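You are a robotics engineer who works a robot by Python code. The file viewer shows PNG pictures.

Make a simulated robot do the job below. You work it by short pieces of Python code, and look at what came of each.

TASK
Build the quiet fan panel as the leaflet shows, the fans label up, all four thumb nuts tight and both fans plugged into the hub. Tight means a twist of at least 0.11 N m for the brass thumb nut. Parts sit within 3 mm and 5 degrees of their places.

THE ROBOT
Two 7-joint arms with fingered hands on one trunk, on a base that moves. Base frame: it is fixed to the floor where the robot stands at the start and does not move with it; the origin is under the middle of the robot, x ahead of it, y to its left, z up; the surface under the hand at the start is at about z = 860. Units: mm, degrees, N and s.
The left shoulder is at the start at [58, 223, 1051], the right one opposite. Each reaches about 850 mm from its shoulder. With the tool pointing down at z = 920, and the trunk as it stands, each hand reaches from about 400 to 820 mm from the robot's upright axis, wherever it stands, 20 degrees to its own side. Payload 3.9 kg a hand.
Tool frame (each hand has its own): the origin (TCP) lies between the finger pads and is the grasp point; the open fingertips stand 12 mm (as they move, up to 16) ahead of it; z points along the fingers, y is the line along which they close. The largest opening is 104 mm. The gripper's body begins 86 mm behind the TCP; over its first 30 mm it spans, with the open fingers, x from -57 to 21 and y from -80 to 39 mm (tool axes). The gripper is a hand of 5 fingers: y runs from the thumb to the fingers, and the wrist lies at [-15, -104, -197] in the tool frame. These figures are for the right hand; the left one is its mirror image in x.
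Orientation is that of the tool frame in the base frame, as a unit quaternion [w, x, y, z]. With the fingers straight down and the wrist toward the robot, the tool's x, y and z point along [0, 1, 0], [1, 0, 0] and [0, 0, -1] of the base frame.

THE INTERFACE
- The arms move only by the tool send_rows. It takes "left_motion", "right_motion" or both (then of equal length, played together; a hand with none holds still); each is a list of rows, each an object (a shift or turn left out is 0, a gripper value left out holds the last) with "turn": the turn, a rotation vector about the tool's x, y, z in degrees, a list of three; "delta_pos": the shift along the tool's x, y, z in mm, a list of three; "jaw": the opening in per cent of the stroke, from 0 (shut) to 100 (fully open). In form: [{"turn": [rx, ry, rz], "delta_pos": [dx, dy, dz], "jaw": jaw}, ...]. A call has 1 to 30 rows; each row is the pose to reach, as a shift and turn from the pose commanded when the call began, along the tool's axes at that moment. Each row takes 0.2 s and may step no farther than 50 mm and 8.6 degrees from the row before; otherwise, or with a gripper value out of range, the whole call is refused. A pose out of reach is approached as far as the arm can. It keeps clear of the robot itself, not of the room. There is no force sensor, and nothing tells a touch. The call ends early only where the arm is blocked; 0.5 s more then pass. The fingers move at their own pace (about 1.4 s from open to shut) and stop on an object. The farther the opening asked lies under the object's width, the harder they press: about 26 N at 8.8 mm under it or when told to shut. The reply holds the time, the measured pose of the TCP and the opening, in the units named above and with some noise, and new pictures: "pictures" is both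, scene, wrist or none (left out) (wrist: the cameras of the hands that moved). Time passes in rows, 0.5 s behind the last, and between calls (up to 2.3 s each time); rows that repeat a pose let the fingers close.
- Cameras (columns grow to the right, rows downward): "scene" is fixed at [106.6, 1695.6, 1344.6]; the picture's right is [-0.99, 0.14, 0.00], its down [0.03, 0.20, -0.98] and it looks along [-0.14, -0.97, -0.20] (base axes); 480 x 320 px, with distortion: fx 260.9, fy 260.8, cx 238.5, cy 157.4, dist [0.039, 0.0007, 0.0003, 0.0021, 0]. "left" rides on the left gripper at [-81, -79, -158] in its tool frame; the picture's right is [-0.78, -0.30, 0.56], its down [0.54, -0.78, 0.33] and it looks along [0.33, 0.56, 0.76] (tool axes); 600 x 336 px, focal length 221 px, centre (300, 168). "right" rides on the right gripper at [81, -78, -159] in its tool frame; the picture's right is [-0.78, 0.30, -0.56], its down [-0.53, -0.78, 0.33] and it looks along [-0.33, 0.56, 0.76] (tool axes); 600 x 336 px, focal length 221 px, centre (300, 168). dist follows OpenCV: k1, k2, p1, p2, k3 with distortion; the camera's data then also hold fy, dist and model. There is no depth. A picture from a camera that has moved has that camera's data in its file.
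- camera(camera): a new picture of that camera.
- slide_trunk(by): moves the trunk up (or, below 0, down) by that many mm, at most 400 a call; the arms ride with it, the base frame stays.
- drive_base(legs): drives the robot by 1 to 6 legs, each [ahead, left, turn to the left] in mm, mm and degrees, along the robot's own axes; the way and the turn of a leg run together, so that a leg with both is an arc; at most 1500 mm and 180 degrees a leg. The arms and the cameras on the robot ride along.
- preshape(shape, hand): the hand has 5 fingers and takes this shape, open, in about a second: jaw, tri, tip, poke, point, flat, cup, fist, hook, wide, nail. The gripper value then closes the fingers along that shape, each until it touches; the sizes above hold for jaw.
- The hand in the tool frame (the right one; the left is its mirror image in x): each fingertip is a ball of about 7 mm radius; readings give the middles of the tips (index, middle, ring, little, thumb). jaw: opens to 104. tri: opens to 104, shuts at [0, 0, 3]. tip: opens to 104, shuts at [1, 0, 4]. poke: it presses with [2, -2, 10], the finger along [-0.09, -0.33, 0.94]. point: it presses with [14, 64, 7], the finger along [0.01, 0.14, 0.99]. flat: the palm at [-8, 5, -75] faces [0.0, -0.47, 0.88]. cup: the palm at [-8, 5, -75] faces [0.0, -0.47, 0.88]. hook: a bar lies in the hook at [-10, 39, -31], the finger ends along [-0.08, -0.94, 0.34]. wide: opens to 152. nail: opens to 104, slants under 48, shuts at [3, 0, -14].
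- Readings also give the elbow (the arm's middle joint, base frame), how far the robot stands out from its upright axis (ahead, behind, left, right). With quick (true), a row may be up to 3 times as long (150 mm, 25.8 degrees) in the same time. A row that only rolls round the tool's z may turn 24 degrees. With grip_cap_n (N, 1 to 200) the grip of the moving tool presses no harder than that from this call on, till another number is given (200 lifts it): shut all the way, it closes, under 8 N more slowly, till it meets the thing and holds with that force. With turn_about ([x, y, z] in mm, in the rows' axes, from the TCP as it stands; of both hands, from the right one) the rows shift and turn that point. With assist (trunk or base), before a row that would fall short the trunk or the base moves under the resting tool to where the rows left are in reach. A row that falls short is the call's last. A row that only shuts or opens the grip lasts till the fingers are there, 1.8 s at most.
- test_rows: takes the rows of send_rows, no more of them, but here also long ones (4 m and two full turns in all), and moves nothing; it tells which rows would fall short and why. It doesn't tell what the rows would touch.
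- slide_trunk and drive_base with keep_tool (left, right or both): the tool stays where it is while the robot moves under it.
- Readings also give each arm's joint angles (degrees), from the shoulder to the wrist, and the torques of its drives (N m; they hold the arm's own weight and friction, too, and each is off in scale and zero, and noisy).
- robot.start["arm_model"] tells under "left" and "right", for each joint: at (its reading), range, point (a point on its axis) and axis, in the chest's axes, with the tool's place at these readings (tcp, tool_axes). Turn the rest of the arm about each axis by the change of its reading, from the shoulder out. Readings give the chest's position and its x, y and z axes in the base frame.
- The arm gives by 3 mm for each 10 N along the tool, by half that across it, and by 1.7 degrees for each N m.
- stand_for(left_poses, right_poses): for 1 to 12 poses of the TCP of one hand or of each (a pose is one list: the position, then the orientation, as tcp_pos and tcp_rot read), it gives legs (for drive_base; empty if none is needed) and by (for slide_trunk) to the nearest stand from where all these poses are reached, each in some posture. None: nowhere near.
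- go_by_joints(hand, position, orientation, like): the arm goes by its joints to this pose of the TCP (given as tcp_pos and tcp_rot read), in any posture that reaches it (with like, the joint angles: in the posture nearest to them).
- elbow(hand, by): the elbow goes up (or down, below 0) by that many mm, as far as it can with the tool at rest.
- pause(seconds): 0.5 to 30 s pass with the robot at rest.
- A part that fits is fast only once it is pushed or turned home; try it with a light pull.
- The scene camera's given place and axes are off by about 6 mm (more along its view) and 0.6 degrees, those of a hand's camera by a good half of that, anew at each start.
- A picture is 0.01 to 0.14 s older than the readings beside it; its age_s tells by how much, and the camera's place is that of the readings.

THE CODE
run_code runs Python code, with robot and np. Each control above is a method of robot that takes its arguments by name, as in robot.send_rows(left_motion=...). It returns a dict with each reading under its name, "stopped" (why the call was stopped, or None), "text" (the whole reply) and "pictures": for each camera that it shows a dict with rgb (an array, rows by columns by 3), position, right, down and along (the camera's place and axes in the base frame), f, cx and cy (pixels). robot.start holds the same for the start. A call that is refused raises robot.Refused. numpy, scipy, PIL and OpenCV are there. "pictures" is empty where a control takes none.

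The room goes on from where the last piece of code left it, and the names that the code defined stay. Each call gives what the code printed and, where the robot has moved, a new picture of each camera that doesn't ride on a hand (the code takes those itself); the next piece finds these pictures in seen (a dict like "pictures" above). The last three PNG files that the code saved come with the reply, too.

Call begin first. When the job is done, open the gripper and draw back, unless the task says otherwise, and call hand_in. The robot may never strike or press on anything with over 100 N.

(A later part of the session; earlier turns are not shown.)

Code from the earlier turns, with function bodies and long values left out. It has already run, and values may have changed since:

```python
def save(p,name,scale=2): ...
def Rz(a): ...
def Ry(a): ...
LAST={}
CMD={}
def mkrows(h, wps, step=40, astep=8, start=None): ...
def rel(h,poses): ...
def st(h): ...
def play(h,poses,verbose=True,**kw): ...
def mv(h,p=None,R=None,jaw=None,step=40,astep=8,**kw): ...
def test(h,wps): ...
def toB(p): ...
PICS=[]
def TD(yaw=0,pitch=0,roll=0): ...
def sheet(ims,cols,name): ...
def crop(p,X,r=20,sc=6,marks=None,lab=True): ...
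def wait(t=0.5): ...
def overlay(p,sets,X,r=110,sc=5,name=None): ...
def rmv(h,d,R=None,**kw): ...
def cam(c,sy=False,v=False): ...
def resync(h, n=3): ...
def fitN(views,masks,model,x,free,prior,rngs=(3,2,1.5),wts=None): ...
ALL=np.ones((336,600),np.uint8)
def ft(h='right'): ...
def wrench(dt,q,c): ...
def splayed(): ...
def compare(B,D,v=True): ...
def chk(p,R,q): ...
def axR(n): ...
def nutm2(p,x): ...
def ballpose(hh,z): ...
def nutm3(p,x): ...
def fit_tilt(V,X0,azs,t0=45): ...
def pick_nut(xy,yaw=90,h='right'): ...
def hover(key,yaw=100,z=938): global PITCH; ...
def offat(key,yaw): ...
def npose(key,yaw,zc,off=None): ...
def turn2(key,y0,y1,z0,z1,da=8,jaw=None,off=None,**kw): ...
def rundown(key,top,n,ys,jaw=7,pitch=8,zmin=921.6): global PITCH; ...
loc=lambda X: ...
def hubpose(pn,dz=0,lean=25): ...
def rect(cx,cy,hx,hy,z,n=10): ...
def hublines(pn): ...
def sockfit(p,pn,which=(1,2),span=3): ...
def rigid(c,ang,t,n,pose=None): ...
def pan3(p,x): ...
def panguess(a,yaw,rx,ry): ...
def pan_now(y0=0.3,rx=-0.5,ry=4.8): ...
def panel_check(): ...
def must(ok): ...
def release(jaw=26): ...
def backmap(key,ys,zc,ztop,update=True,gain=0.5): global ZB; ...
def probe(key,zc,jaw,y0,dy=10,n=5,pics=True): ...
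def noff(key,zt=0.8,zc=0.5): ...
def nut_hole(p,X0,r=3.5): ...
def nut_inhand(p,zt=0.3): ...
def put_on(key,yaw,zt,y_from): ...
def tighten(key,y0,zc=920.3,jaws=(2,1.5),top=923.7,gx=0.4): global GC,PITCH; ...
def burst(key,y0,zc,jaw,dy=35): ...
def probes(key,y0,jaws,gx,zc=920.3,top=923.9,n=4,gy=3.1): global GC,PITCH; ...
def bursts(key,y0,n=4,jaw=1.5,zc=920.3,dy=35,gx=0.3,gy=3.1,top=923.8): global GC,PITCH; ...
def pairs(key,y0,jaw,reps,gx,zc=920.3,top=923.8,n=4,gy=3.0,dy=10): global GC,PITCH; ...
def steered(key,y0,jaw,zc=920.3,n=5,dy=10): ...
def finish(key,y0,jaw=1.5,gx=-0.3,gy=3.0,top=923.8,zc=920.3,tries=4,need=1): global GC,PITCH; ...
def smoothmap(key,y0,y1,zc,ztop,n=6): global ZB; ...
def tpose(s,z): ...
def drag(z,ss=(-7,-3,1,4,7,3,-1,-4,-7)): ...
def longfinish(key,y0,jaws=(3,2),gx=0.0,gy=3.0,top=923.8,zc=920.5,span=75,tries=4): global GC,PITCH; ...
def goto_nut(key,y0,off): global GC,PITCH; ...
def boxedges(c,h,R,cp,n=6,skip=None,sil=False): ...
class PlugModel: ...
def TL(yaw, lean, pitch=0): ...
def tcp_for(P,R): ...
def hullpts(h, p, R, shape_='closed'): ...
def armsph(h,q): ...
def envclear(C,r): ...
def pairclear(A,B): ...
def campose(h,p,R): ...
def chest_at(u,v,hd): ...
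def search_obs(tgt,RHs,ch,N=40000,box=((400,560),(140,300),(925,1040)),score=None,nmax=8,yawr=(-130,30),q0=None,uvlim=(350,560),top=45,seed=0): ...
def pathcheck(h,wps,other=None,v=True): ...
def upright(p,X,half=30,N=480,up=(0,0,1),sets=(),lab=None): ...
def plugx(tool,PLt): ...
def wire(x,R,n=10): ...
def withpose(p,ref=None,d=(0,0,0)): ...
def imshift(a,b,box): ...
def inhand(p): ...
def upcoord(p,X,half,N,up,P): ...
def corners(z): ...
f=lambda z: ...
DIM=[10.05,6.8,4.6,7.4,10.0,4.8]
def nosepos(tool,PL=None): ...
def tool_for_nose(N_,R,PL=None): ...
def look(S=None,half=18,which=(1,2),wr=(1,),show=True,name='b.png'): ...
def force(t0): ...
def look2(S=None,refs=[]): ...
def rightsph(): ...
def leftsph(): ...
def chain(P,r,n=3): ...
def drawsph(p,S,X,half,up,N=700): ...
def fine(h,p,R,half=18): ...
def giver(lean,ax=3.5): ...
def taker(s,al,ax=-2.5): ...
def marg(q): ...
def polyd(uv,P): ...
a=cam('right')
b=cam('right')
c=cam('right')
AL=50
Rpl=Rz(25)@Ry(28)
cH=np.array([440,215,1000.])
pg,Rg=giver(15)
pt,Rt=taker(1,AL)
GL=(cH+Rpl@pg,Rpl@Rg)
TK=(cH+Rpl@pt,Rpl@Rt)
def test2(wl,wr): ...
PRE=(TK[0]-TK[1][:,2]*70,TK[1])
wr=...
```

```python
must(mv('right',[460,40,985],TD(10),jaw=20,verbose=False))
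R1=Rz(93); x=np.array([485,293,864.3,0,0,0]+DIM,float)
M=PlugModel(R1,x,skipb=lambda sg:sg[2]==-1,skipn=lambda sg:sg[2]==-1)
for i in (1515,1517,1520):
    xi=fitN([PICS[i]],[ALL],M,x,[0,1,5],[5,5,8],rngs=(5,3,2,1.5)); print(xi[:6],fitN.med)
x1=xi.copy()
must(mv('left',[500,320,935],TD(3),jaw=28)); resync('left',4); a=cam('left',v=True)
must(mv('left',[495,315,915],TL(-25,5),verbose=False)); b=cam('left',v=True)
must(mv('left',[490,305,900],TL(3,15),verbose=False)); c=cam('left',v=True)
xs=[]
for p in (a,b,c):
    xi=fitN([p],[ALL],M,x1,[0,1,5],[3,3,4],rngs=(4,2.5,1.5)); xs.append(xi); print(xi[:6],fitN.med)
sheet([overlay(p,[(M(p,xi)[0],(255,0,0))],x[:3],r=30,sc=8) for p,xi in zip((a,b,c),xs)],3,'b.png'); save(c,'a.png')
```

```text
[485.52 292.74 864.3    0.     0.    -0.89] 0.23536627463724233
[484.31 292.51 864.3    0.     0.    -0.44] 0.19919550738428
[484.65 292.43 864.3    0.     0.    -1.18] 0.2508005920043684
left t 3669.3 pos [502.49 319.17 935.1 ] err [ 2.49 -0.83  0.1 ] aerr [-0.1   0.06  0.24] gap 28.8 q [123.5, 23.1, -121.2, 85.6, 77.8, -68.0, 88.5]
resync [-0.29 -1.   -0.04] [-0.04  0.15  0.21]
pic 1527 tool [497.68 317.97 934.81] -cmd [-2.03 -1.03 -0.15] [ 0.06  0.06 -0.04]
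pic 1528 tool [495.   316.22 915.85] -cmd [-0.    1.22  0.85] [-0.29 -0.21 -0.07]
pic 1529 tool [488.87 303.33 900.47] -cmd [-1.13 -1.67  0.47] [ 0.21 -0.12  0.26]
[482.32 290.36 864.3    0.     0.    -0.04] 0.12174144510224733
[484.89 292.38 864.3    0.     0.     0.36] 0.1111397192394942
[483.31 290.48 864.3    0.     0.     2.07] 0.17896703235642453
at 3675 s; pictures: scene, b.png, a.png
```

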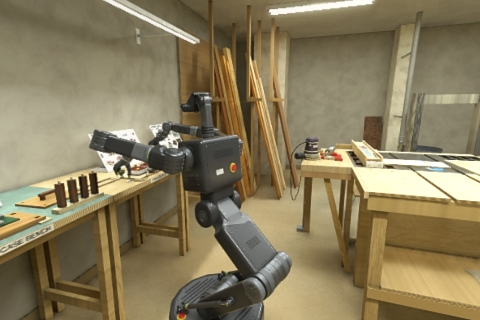

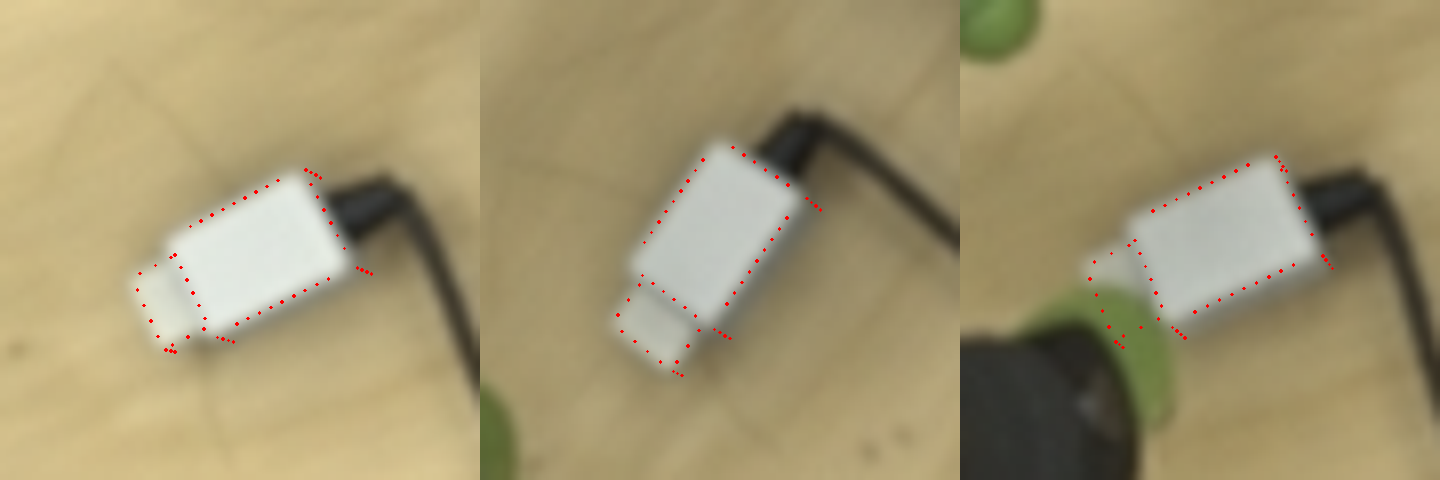

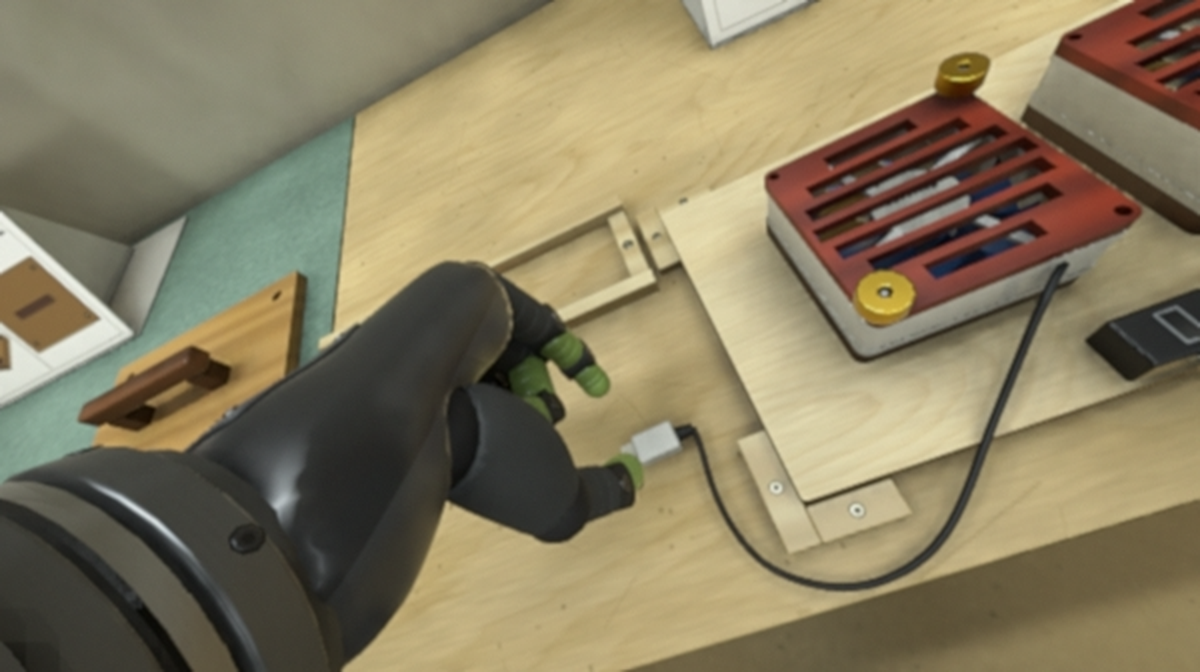

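```python
P1=np.array([484.5,291.6,864.3]); n1=Rz(93.5)@[1,0,0]; Rg_=TL(3.5,12)
Pg=P1+4.3*n1; Pg[2]=867.6
must(mv('left',tcp_for(Pg+[0,0,12],Rg_),Rg_,jaw=24,step=12)); a=cam('left',v=True); print(ft('left'))
xi=fitN([a],[ALL],M,np.r_[P1,0,0,0.5,DIM],[0,1,5],[3,3,4],rngs=(3,2,1.5)); print(xi[:6],xi[:3]-(a['tool'][0]-CMD['left'][0]))
tips=ft('left').reshape(3,3)[[0,2]]@a['tool'][1].T+a['tool'][0]
overlay(a,[(M(a,xi)[0],(255,0,0)),(tips,(255,255,0))],P1,r=45,sc=8,name='b.png')
```

```text
left t 3675.7 pos [484.03 296.54 884.5 ] err [-0.17 -0.1   1.38] aerr [ 0.04 -0.07 -0.28] gap 25.8 q [113.5, 28.4, -116.7, 93.1, 63.2, -61.1, 103.6]
pic 1530 tool [482.38 297.03 883.03] -cmd [-1.81  0.39 -0.1 ] [ 0.06 -0.08 -0.22]
[ -0.3  19.2   3.9   9.1  -4.2 -47.4   0.9 -20.1   3. ]
[482.89 291.74 864.3    0.     0.     0.83] [484.7  291.35 864.4 ]
at 3676 s; pictures: scene, b.png
```

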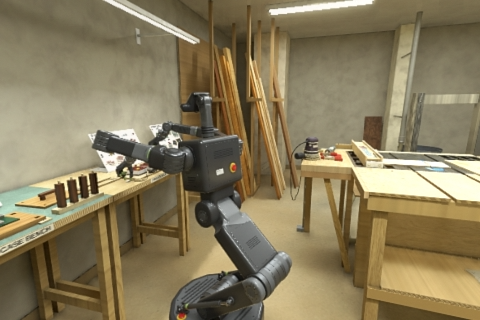

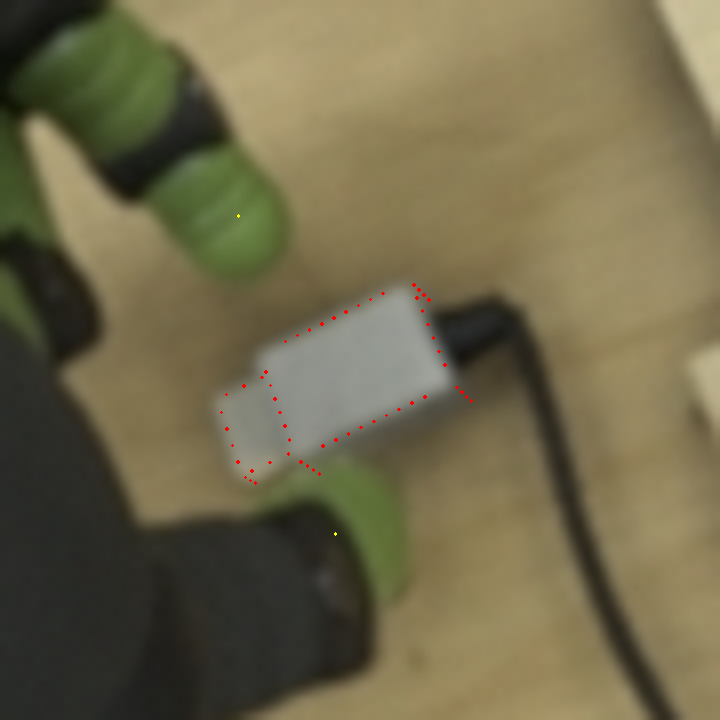

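```python
Pg=np.array([484.7,291.4,0])+4.0*n1; Pg[2]=867.4
must(mv('left',tcp_for(Pg,Rg_),Rg_,jaw=21,step=5)); a=cam('left',v=True); print(ft('left'))
must(mv('left',jaw=0,grip_cap_n=5)); wait(1.0); print(ft('left'))
must(mv('left',jaw=0,grip_cap_n=9)); wait(0.5); print(ft('left')); b=cam('left',v=True)
must(rmv('left',[0,0,14],step=7)); c=cam('left',v=True); print(ft('left'))
sheet([crop(p,p['tool'][0],r=35,sc=7) for p in (a,b,c)],3,'b.png')
```

```text
left t 3676.9 pos [484.42 296.17 872.6 ] err [0.01 0.03 1.68] aerr [-0.03 -0.18 -0.37] gap 22.5 q [112.1, 28.1, -116.9, 92.6, 61.7, -60.5, 104.5]
pic 1531 tool [483.34 295.06 872.06] -cmd [-1.07 -1.08  1.14] [ 0.02 -0.14 -0.33]
[ -0.6  18.2   4.2   9.1  -4.2 -47.4   0.4 -19.5   2.9]
left t 3678.0 pos [484.29 296.22 872.6 ] err [-0.12  0.08  1.68] aerr [-0.01  0.09 -0.23] gap 11.8 q [112.0, 28.1, -116.8, 92.5, 62.0, -60.5, 104.3]
[ -1.   12.5   4.5   8.4  -2.1 -56.    0.9 -13.6   3.1]
left t 3679.7 pos [484.06 296.23 872.8 ] err [-0.35  0.09  1.88] aerr [ 0.03 -0.08 -0.38] gap 7.5 q [112.0, 28.1, -116.9, 92.6, 61.9, -60.5, 104.3]
[ -1.3  11.1   4.2   6.5  -2.  -58.4  -0.2 -12.2   2.8]
pic 1532 tool [483.01 295.07 872.27] -cmd [-1.4  -1.07  1.35] [ 0.03 -0.06 -0.32]
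left t 3681.1 pos [484.87 296.38 884.4 ] err [ 0.46  0.24 -0.52] aerr [ 0.04 -0.07 -0.28] gap 9.0 q [113.2, 28.5, -116.0, 92.8, 63.2, -61.5, 103.1]
pic 1533 tool [483.9  295.94 884.2 ] -cmd [-0.51 -0.2  -0.72] [-0.02 -0.04 -0.31]
[ -0.6  11.9   4.3   8.5  -2.8 -56.9  -0.1 -12.9   3. ]
at 3681 s; pictures: scene, b.png
```

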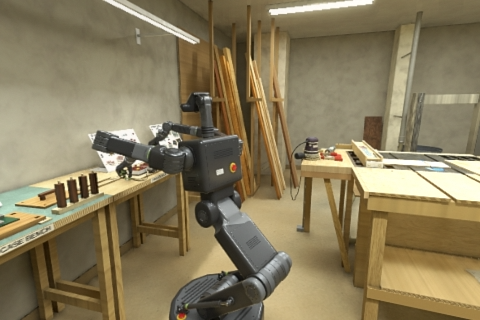

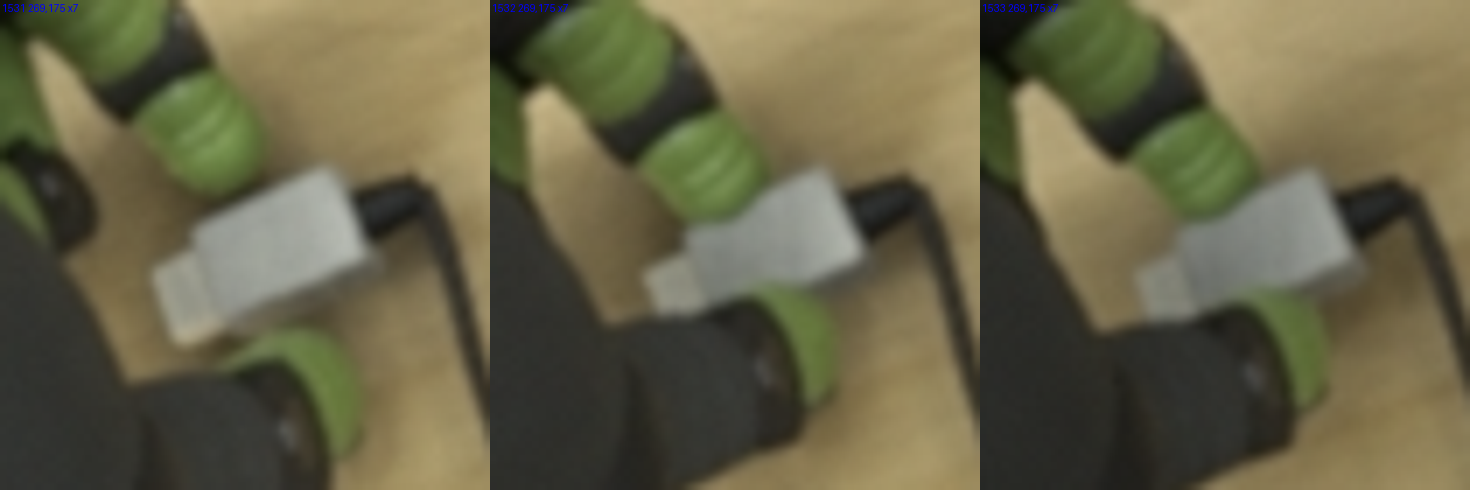

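```python
Tg=np.array([484.2,296.0,872.4]); PG=(Rg_.T@(np.array([484.7,291.3,864.3])-Tg),Rg_.T@Rz(94)); print(PG)
def giverpose(c,Rpl): Rg=Rpl@PG[1].T; return c-Rg@PG[0],Rg
GL=giverpose(cH,Rpl)
must(mv('left',[475,280,940],TL(-10,14),step=14,astep=5)); a=cam('left')
must(mv('left',*GL,step=14,astep=5)); b=cam('left',v=True); print(ft('left'))
sheet([crop(p,p['tool'][0],r=35,sc=7) for p in (c,a,b)],3,'b.png'); save(b,'a.png')
```

```text
(array([-2.93,  0.21,  8.9 ]), array([[ 0.98, -0.01, -0.21],
       [-0.01, -1.  ,  0.  ],
       [-0.21,  0.  , -0.98]]))
left t 3682.6 pos [475.04 280.55 940.1 ] err [0.04 0.55 0.1 ] aerr [ 0.09 -0.5  -0.26] gap 9.3 q [116.4, 31.8, -111.1, 93.2, 70.8, -56.5, 85.6]
left t 3685.6 pos [ 447.19  219.12 1006.1 ] err [0.04 0.6  1.17] aerr [-0.06  0.12 -0.21] gap 9.3 q [99.9, 21.5, -82.4, 49.0, 131.9, -71.0, -8.9]
pic 1535 tool [ 446.46  218.86 1004.39] -cmd [-0.69  0.33 -0.54] [ 0.08  0.01 -0.2 ]
[ -0.6  11.9   4.3   8.2  -3.5 -56.3  -0.1 -12.9   3. ]
at 3687 s; pictures: scene, b.png, a.png
```

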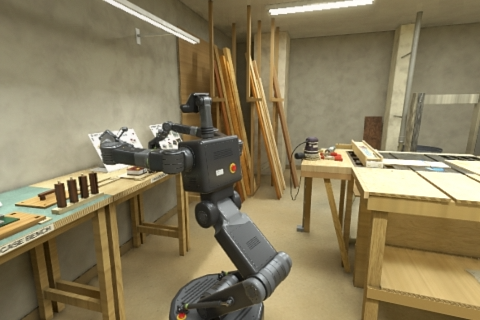

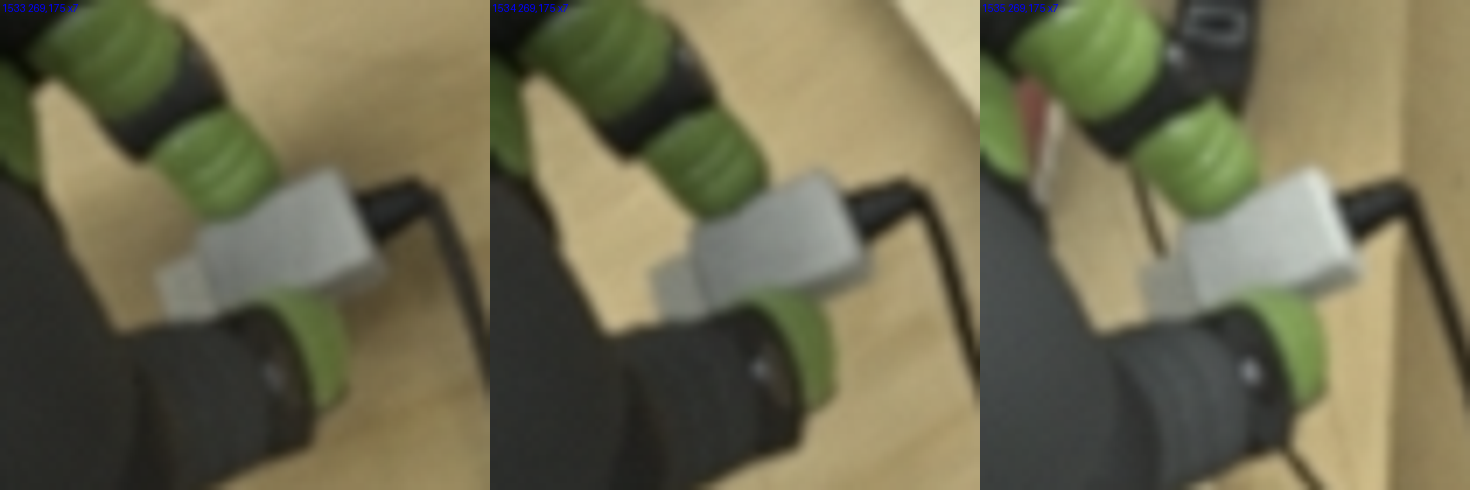

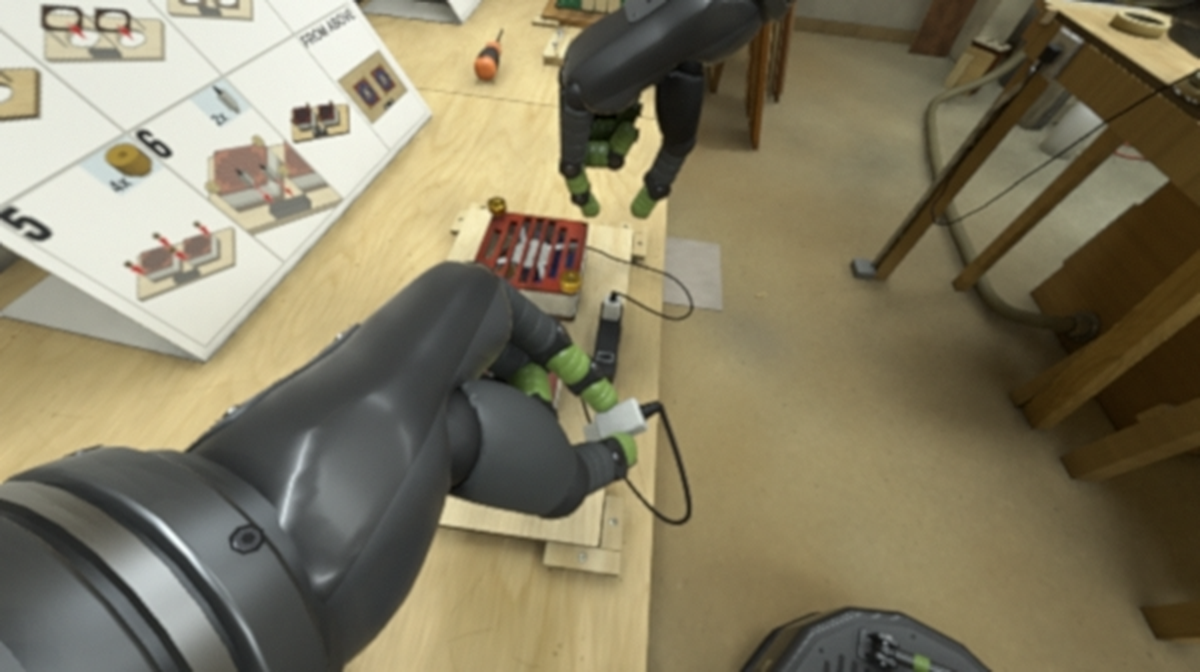

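```python
def leftfine():
    A=[fine('left',*CMD['left'],13),armsph('left',np.array(LAST['left_joint angles'],float))]; return np.vstack([a for a,b in A]),np.concatenate([b for a,b in A])
pt,Rt=taker(1,AL,-3.0); TK=(cH+Rpl@pt,Rpl@Rt); PRE=(TK[0]-TK[1][:,2]*60,TK[1])
wr=[([420,70,1015],TD(35,35),20),(*PRE,None)]
m=pathcheck('right',wr,leftfine()); print(test('right',wr)); must(m.min()>10)
must(play('right',mkrows('right',wr,25,7))); print(toB(LAST['right_elbow'])); st('left')
a=cam('right',v=True); l=cam('left',v=True); save(a,'a.png'); save(l,'b.png')
```

```text
ik err 0.0 env hand/arm, other hand/arm [ 56.  98.  42. 215.] q [ 56.  15. -17.  70. 119. -63. -52.]
every row is in reach
right fingertips at the last pose, as now bent (base frame): [[454.0, -30.0, 1038.0], [414.0, -70.0, 1036.0], [416.0, -88.0, 1031.0], [418.0, -100.0, 1029.0], [437.0, -31.0, 1008.0]]
right t 3690.2 pos [ 415.77  157.79 1025.2 ] err [-0.12 -0.85  0.92] aerr [-0.07  0.11  0.24] gap 19.2 q [61.1, 26.0, -37.3, 70.1, 141.8, -53.1, -61.6]
[ 17.36 -34.39 930.  ]
left t 3690.2 pos [ 447.23  218.81 1005.7 ] err [0.08 0.28 0.77] aerr [ 0.15 -0.07 -0.24] gap 10.5 q [99.3, 21.2, -82.5, 48.5, 131.8, -70.9, -9.3]
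pic 1536 tool [ 414.63  158.22 1025.82] -cmd [-1.26 -0.43  1.54] [-0.1   0.16  0.12]
pic 1537 tool [ 446.22  218.55 1004.37] -cmd [-0.94  0.02 -0.57] [ 0.09 -0.01 -0.21]
at 3690 s; pictures: scene, a.png, b.png
```

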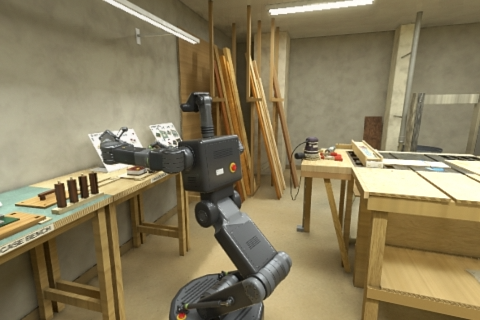

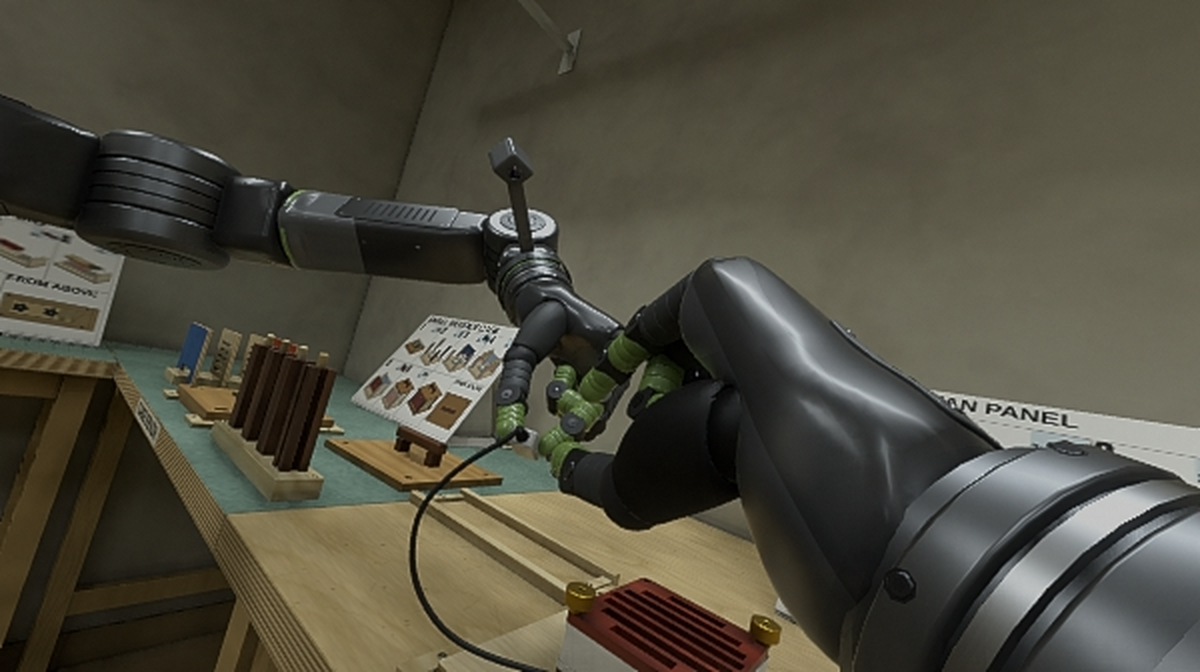

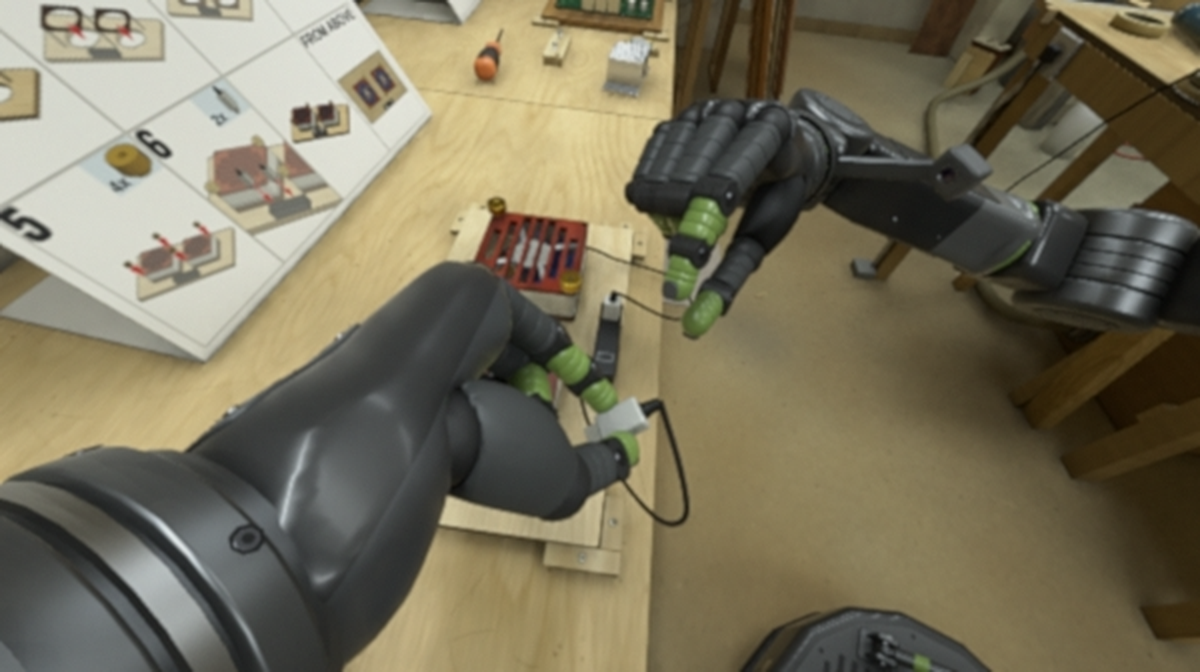

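```python
def both(name='b.png',half=35):
    a=cam('right'); l=cam('left')
    # put both cameras at their commanded poses
    def atcmd(p,h):
        q=inhand(p); T,R=CMD[h]; q['position']=T+R@q['position']
        for k in('right','down','along'): q[k]=R@q[k]
        return q
    a=atcmd(a,'right'); l=atcmd(l,'left'); x,R=plugx(CMD['left'],PG)
    tR=ft('right').reshape(3,3)[[0,2]]@CMD['right'][1].T+CMD['right'][0]; tL=ft('left').reshape(3,3)[[0,2]]@CMD['left'][1].T+CMD['left'][0]
    S=[(wire(x,R),(255,0,0)),(tR,(255,255,0)),(tL,(0,255,255))]; X=(x[:3]+tR.mean(0))/2
    sheet([upright(a,X,half,700,up=R[:,2],sets=S),upright(l,X,half,700,up=-R[:,0],sets=S)],2,name); return a,l
G=fine('left',*CMD['left'],12.3)
for nm,d in (('z',TK[1][:,2]),('mix',(TK[1][:,2]+Rpl[:,0])/np.linalg.norm(TK[1][:,2]+Rpl[:,0]))):
    print(nm,[round(pairclear(G,fine('right',TK[0]-d*s,TK[1],17)),1) for s in (40,30,20,15,10,5,0)],round(pairclear(G,fine('right',*TK,10.5)),1))
a,l=both(half=45)
```

```text
z [np.float64(23.9), np.float64(15.9), np.float64(9.2), np.float64(6.2), np.float64(4.2), np.float64(3.4), np.float64(3.4)] 0.1
mix [np.float64(30.8), np.float64(21.9), np.float64(13.7), np.float64(10.1), np.float64(7.1), np.float64(4.9), np.float64(3.4)] 0.1
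at 3690 s; pictures: b.png
```

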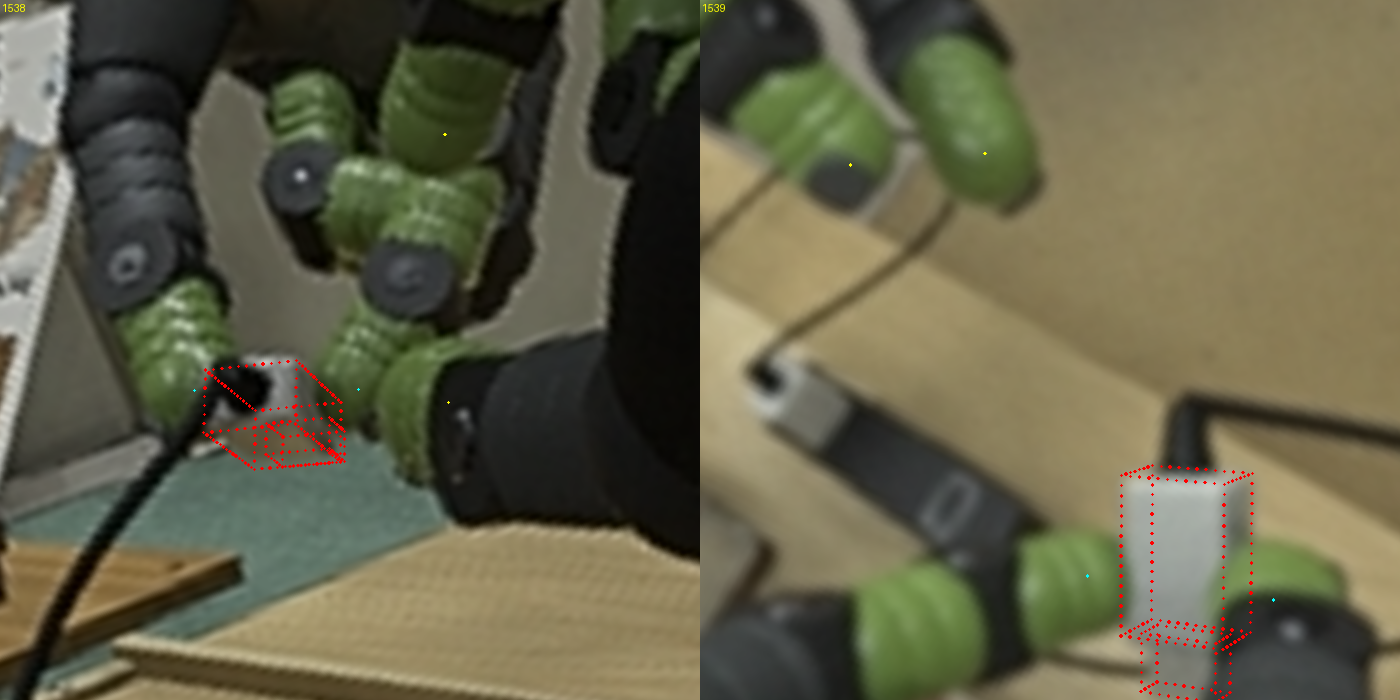

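```python
dm=(TK[1][:,2]*1.5+Rpl[:,0]); dm/=np.linalg.norm(dm)
must(mv('right',TK[0]-dm*18,TK[1],step=10)); wait(0.5); st('left'); a,l=both(half=30)
```

```text
right t 3691.7 pos [ 427.06  197.93 1011.  ] err [ 0.72 -0.02  0.59] aerr [-0.2   0.    0.02] gap 19.2 q [59.8, 21.8, -38.3, 70.7, 139.1, -49.6, -62.5]
left t 3692.2 pos [ 447.23  218.81 1005.6 ] err [0.08 0.28 0.67] aerr [-0.06  0.12 -0.21] gap 8.6 q [99.3, 21.2, -82.5, 48.5, 131.8, -70.9, -9.3]
at 3692 s; pictures: scene, b.png
```

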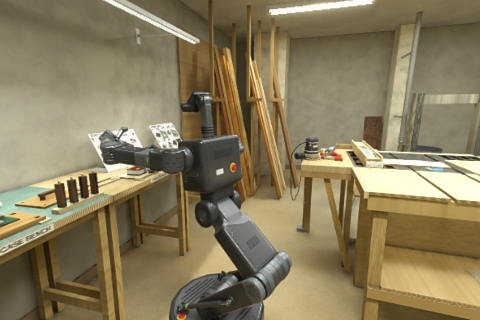

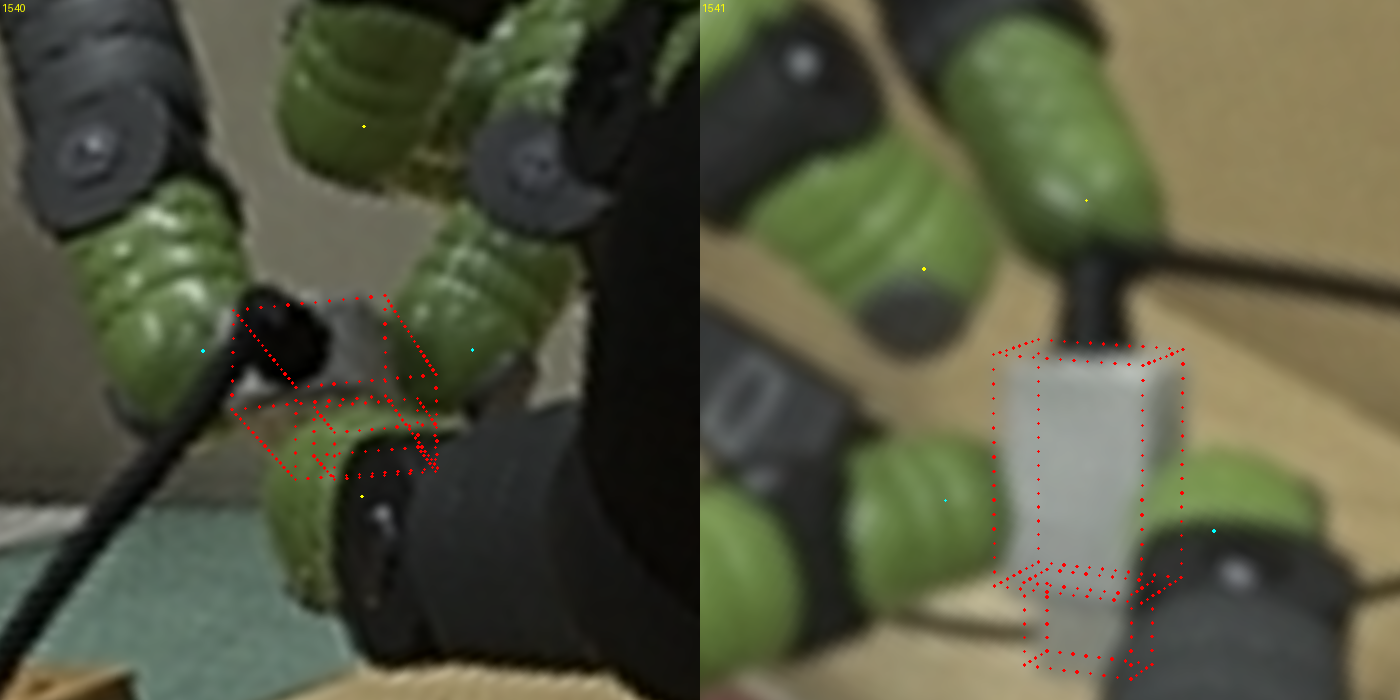

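```python
TKf=(TK[0]+Rpl[:,1]*0.5+Rpl[:,2]*0.3,TK[1])
must(mv('right',*TKf,step=5)); wait(0.5); st('left'); print(ft('right'),ft('left')); a,l=both(half=26)
```

```text
right t 3693.4 pos [ 435.33  210.72 1003.3 ] err [-0.95 -0.54  0.33] aerr [-0.2   0.    0.02] gap 19.2 q [59.9, 19.2, -38.5, 68.3, 138.2, -49.5, -63.9]
left t 3693.9 pos [ 447.28  218.94 1005.7 ] err [0.12 0.42 0.77] aerr [-0.06  0.12 -0.21] gap 8.6 q [99.3, 21.2, -82.5, 48.5, 131.8, -70.9, -9.3]
[ -0.3  16.6   4.3  -8.5  -3.6 -48.2   1.  -17.    2.1] [ -0.6  11.9   4.3   8.2  -3.5 -56.3   0.5 -12.2   2.8]
at 3694 s; pictures: scene, b.png
```

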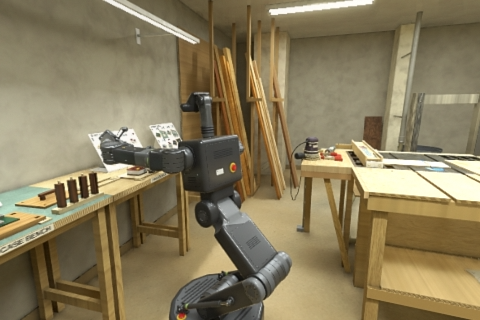

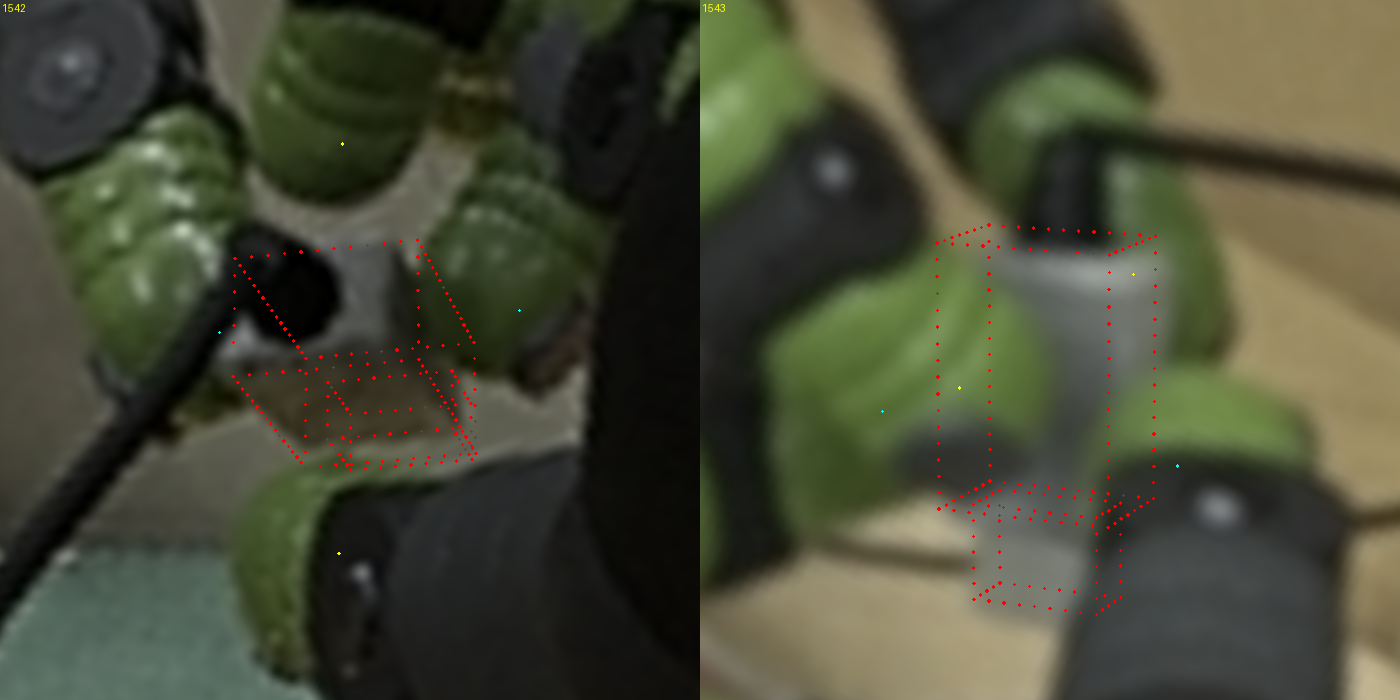

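```python
must(rmv('right',Rpl[:,1]*0.8+Rpl[:,2]*1.1+Rpl[:,0]*0.3)); 
must(mv('right',jaw=0,grip_cap_n=5)); wait(1.2); print(ft('right'),ft('left')); a,l=both('a.png',half=26)
must(mv('right',jaw=0,grip_cap_n=9)); wait(0.5); print(ft('right'),ft('left')); a,l=both('b.png',half=26)
```

```text
right t 3694.6 pos [ 436.37  211.1  1003.8 ] err [-0.29 -1.23  0.  ] aerr [-0.21  0.06 -0.06] gap 19.2 q [60.1, 19.1, -38.6, 68.2, 138.1, -49.5, -63.9]
right t 3695.9 pos [ 436.41  211.01 1003.7 ] err [-0.24 -1.32 -0.1 ] aerr [-0.21  0.06 -0.06] gap 2.9 q [60.1, 19.1, -38.6, 68.2, 138.1, -49.4, -63.9]
[  0.3   8.6   3.3  -7.8  -3.1 -56.7  -0.2 -10.8   2.4] [ -0.6  11.9   4.3   8.2  -3.5 -56.3   0.4 -13.    2.5]
right t 3697.8 pos [ 436.28  211.05 1003.9 ] err [-0.38 -1.27  0.1 ] aerr [-0.21  0.06 -0.06] gap 0.2 q [60.1, 19.1, -38.5, 68.2, 138.1, -49.5, -63.9]
[  1.2   9.1   4.6  -7.5  -2.4 -58.2   0.1 -10.7   2.9] [ -0.6  11.9   4.3   8.2  -3.5 -56.3   0.4 -13.    2.5]
at 3698 s; pictures: scene, a.png, b.png
```

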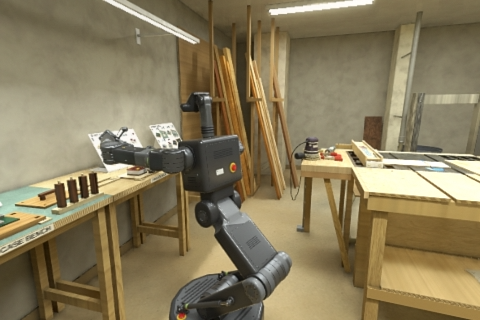

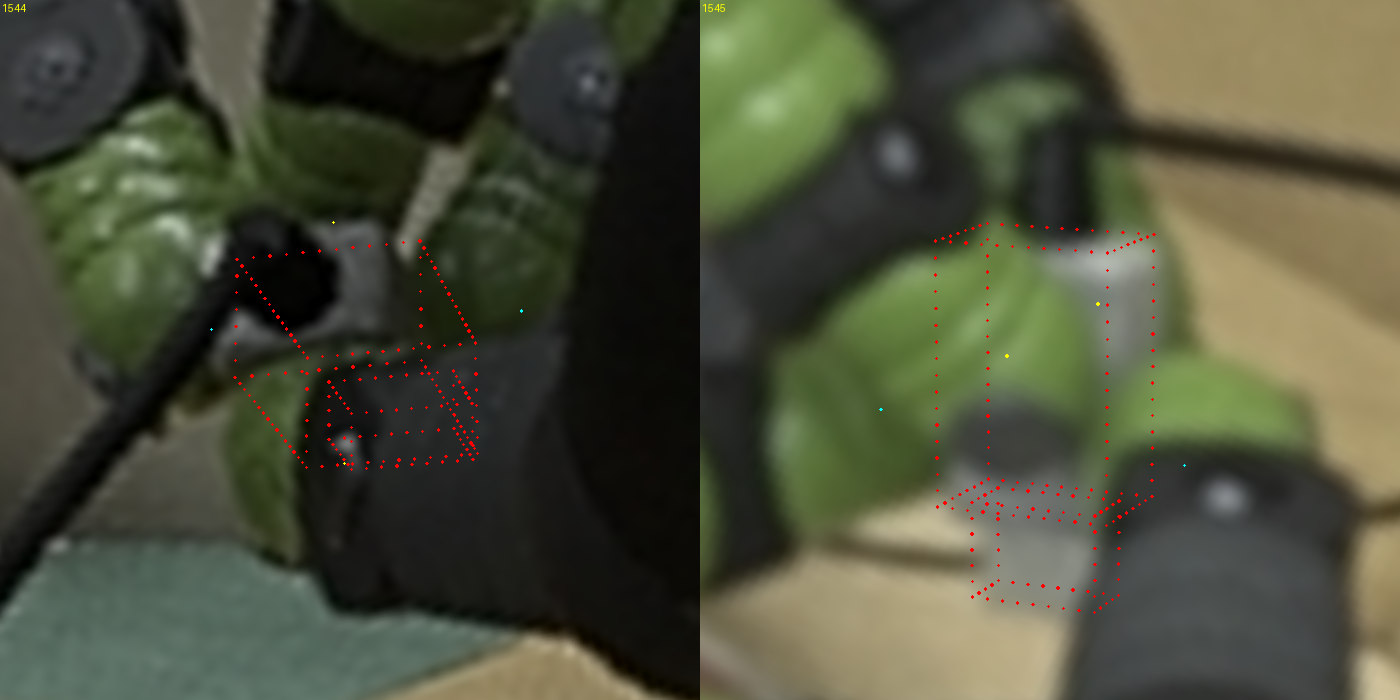

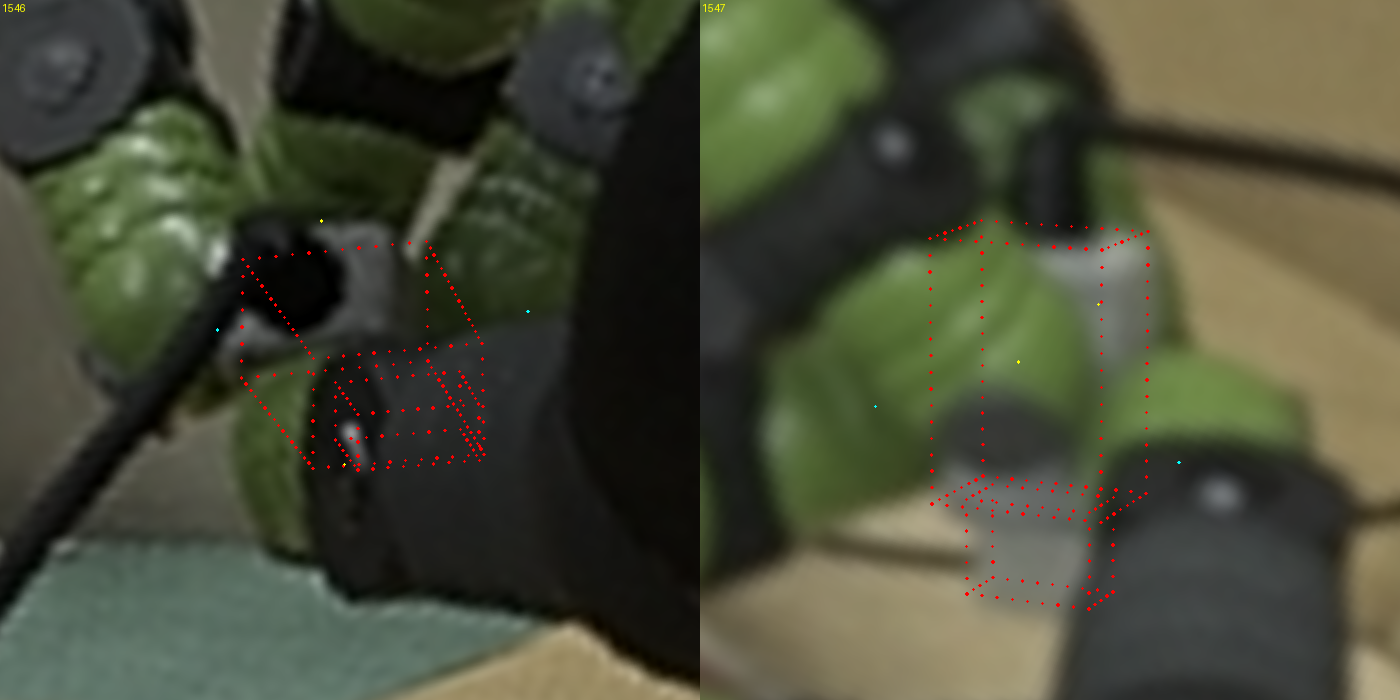

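```python
must(mv('left',jaw=32)); print(ft('right'),ft('left'))
must(mv('right',jaw=0,grip_cap_n=15)); wait(0.5); print(ft('right'),ft('left')); a,l=both('b.png',half=30)
Gd=fine('right',*CMD['right'],10); dl=-CMD['left'][1][:,2]+CMD['left'][1][:,0]*0.8; dl/=np.linalg.norm(dl)
print(dl,[round(pairclear(Gd,fine('left',CMD['left'][0]+dl*s,CMD['left'][1],24)),1) for s in (0,5,10,20,30,50,70)])
```

```text
left t 3700.1 pos [ 447.28  218.94 1005.7 ] err [0.12 0.42 0.77] aerr [-0.06  0.12 -0.21] gap 30.7 q [99.3, 21.2, -82.5, 48.5, 131.8, -70.9, -9.3]
[  1.2   9.1   4.6  -8.3  -2.3 -59.1   0.1 -10.7   2.9] [  0.2  24.    3.6   9.2  -4.7 -48.1  -0.2 -24.3   3.2]
right t 3700.7 pos [ 436.37  211.1  1003.8 ] err [-0.29 -1.23  0.  ] aerr [-0.21  0.06 -0.06] gap 2.0 q [60.1, 19.1, -38.6, 68.2, 138.1, -49.4, -63.9]
[  3.8   8.1   3.9  -8.3  -3.4 -58.8  -1.1 -10.2   3.3] [  0.2  24.    3.6   9.1  -3.6 -46.5  -0.2 -24.3   3.2]
[0.89 0.41 0.2 ] [np.float64(10.1), np.float64(10.9), np.float64(12.7), np.float64(18.1), np.float64(25.4), np.float64(42.5), np.float64(61.0)]
at 3701 s; pictures: scene, b.png
```

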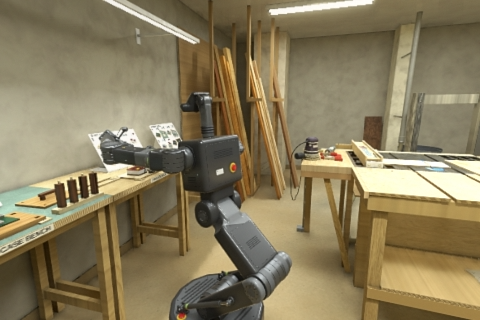

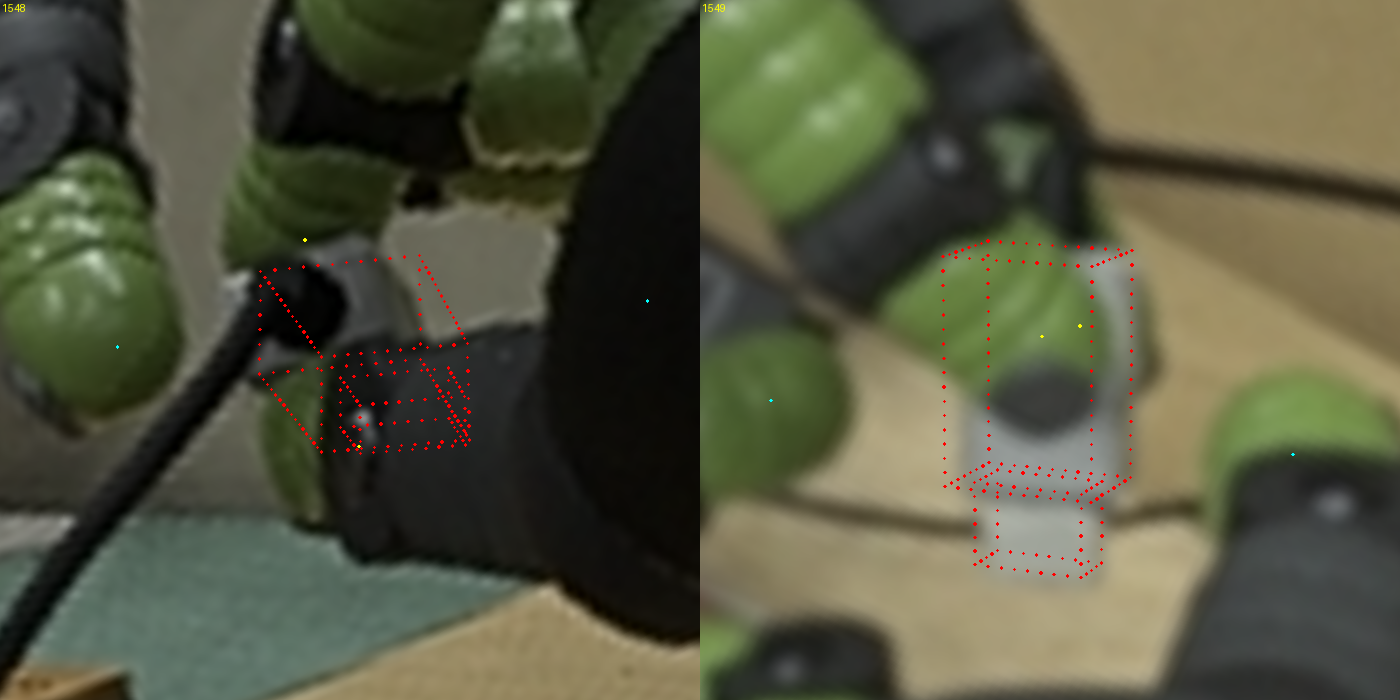

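```python
must(rmv('right',-dm*25,step=8)); wait(0.5); print(ft('right'))
def atcmd(p,h):
    q=inhand(p); T,R=CMD[h]; q['position']=T+R@q['position']
    for k in('right','down','along'): q[k]=R@q[k]
    return q
def inright(p):   # camera in the right tool frame (commanded poses)
    q=atcmd(p,p['cam']); T,R=CMD['right']; q['position']=R.T@(q['position']-T)
    for k in('right','down','along'): q[k]=R.T@q[k]
    return q
a1=inright(cam('right')); l1=inright(cam('left'))
pt,Rt=taker(1,AL,-4.0); PL1=(-Rt.T@pt,Rt.T); print(PL1)
xt=np.r_[PL1[0],0,0,0,DIM]; S=[(wire(xt,PL1[1]),(255,0,0))]
sheet([upright(a1,PL1[0],18,700,up=PL1[1][:,2],sets=S),upright(l1,PL1[0],22,700,up=-PL1[1][:,0],sets=S)],2,'b.png')
```

```text
right t 3702.6 pos [ 422.11  193.41 1015.9 ] err [-0.62 -1.12  1.39] aerr [-0.21  0.06 -0.06] gap 1.7 q [59.5, 22.3, -37.4, 71.7, 138.2, -49.7, -61.3]
[  3.8   8.1   3.9  -8.3  -3.4 -58.8   3.7 -11.6   4. ]
(array([-2.57,  0.  ,  6.66]), array([[-0.64,  0.77,  0.  ],
       [ 0.  ,  0.  ,  1.  ],
       [ 0.77,  0.64,  0.  ]]))
at 3703 s; pictures: scene, b.png
```

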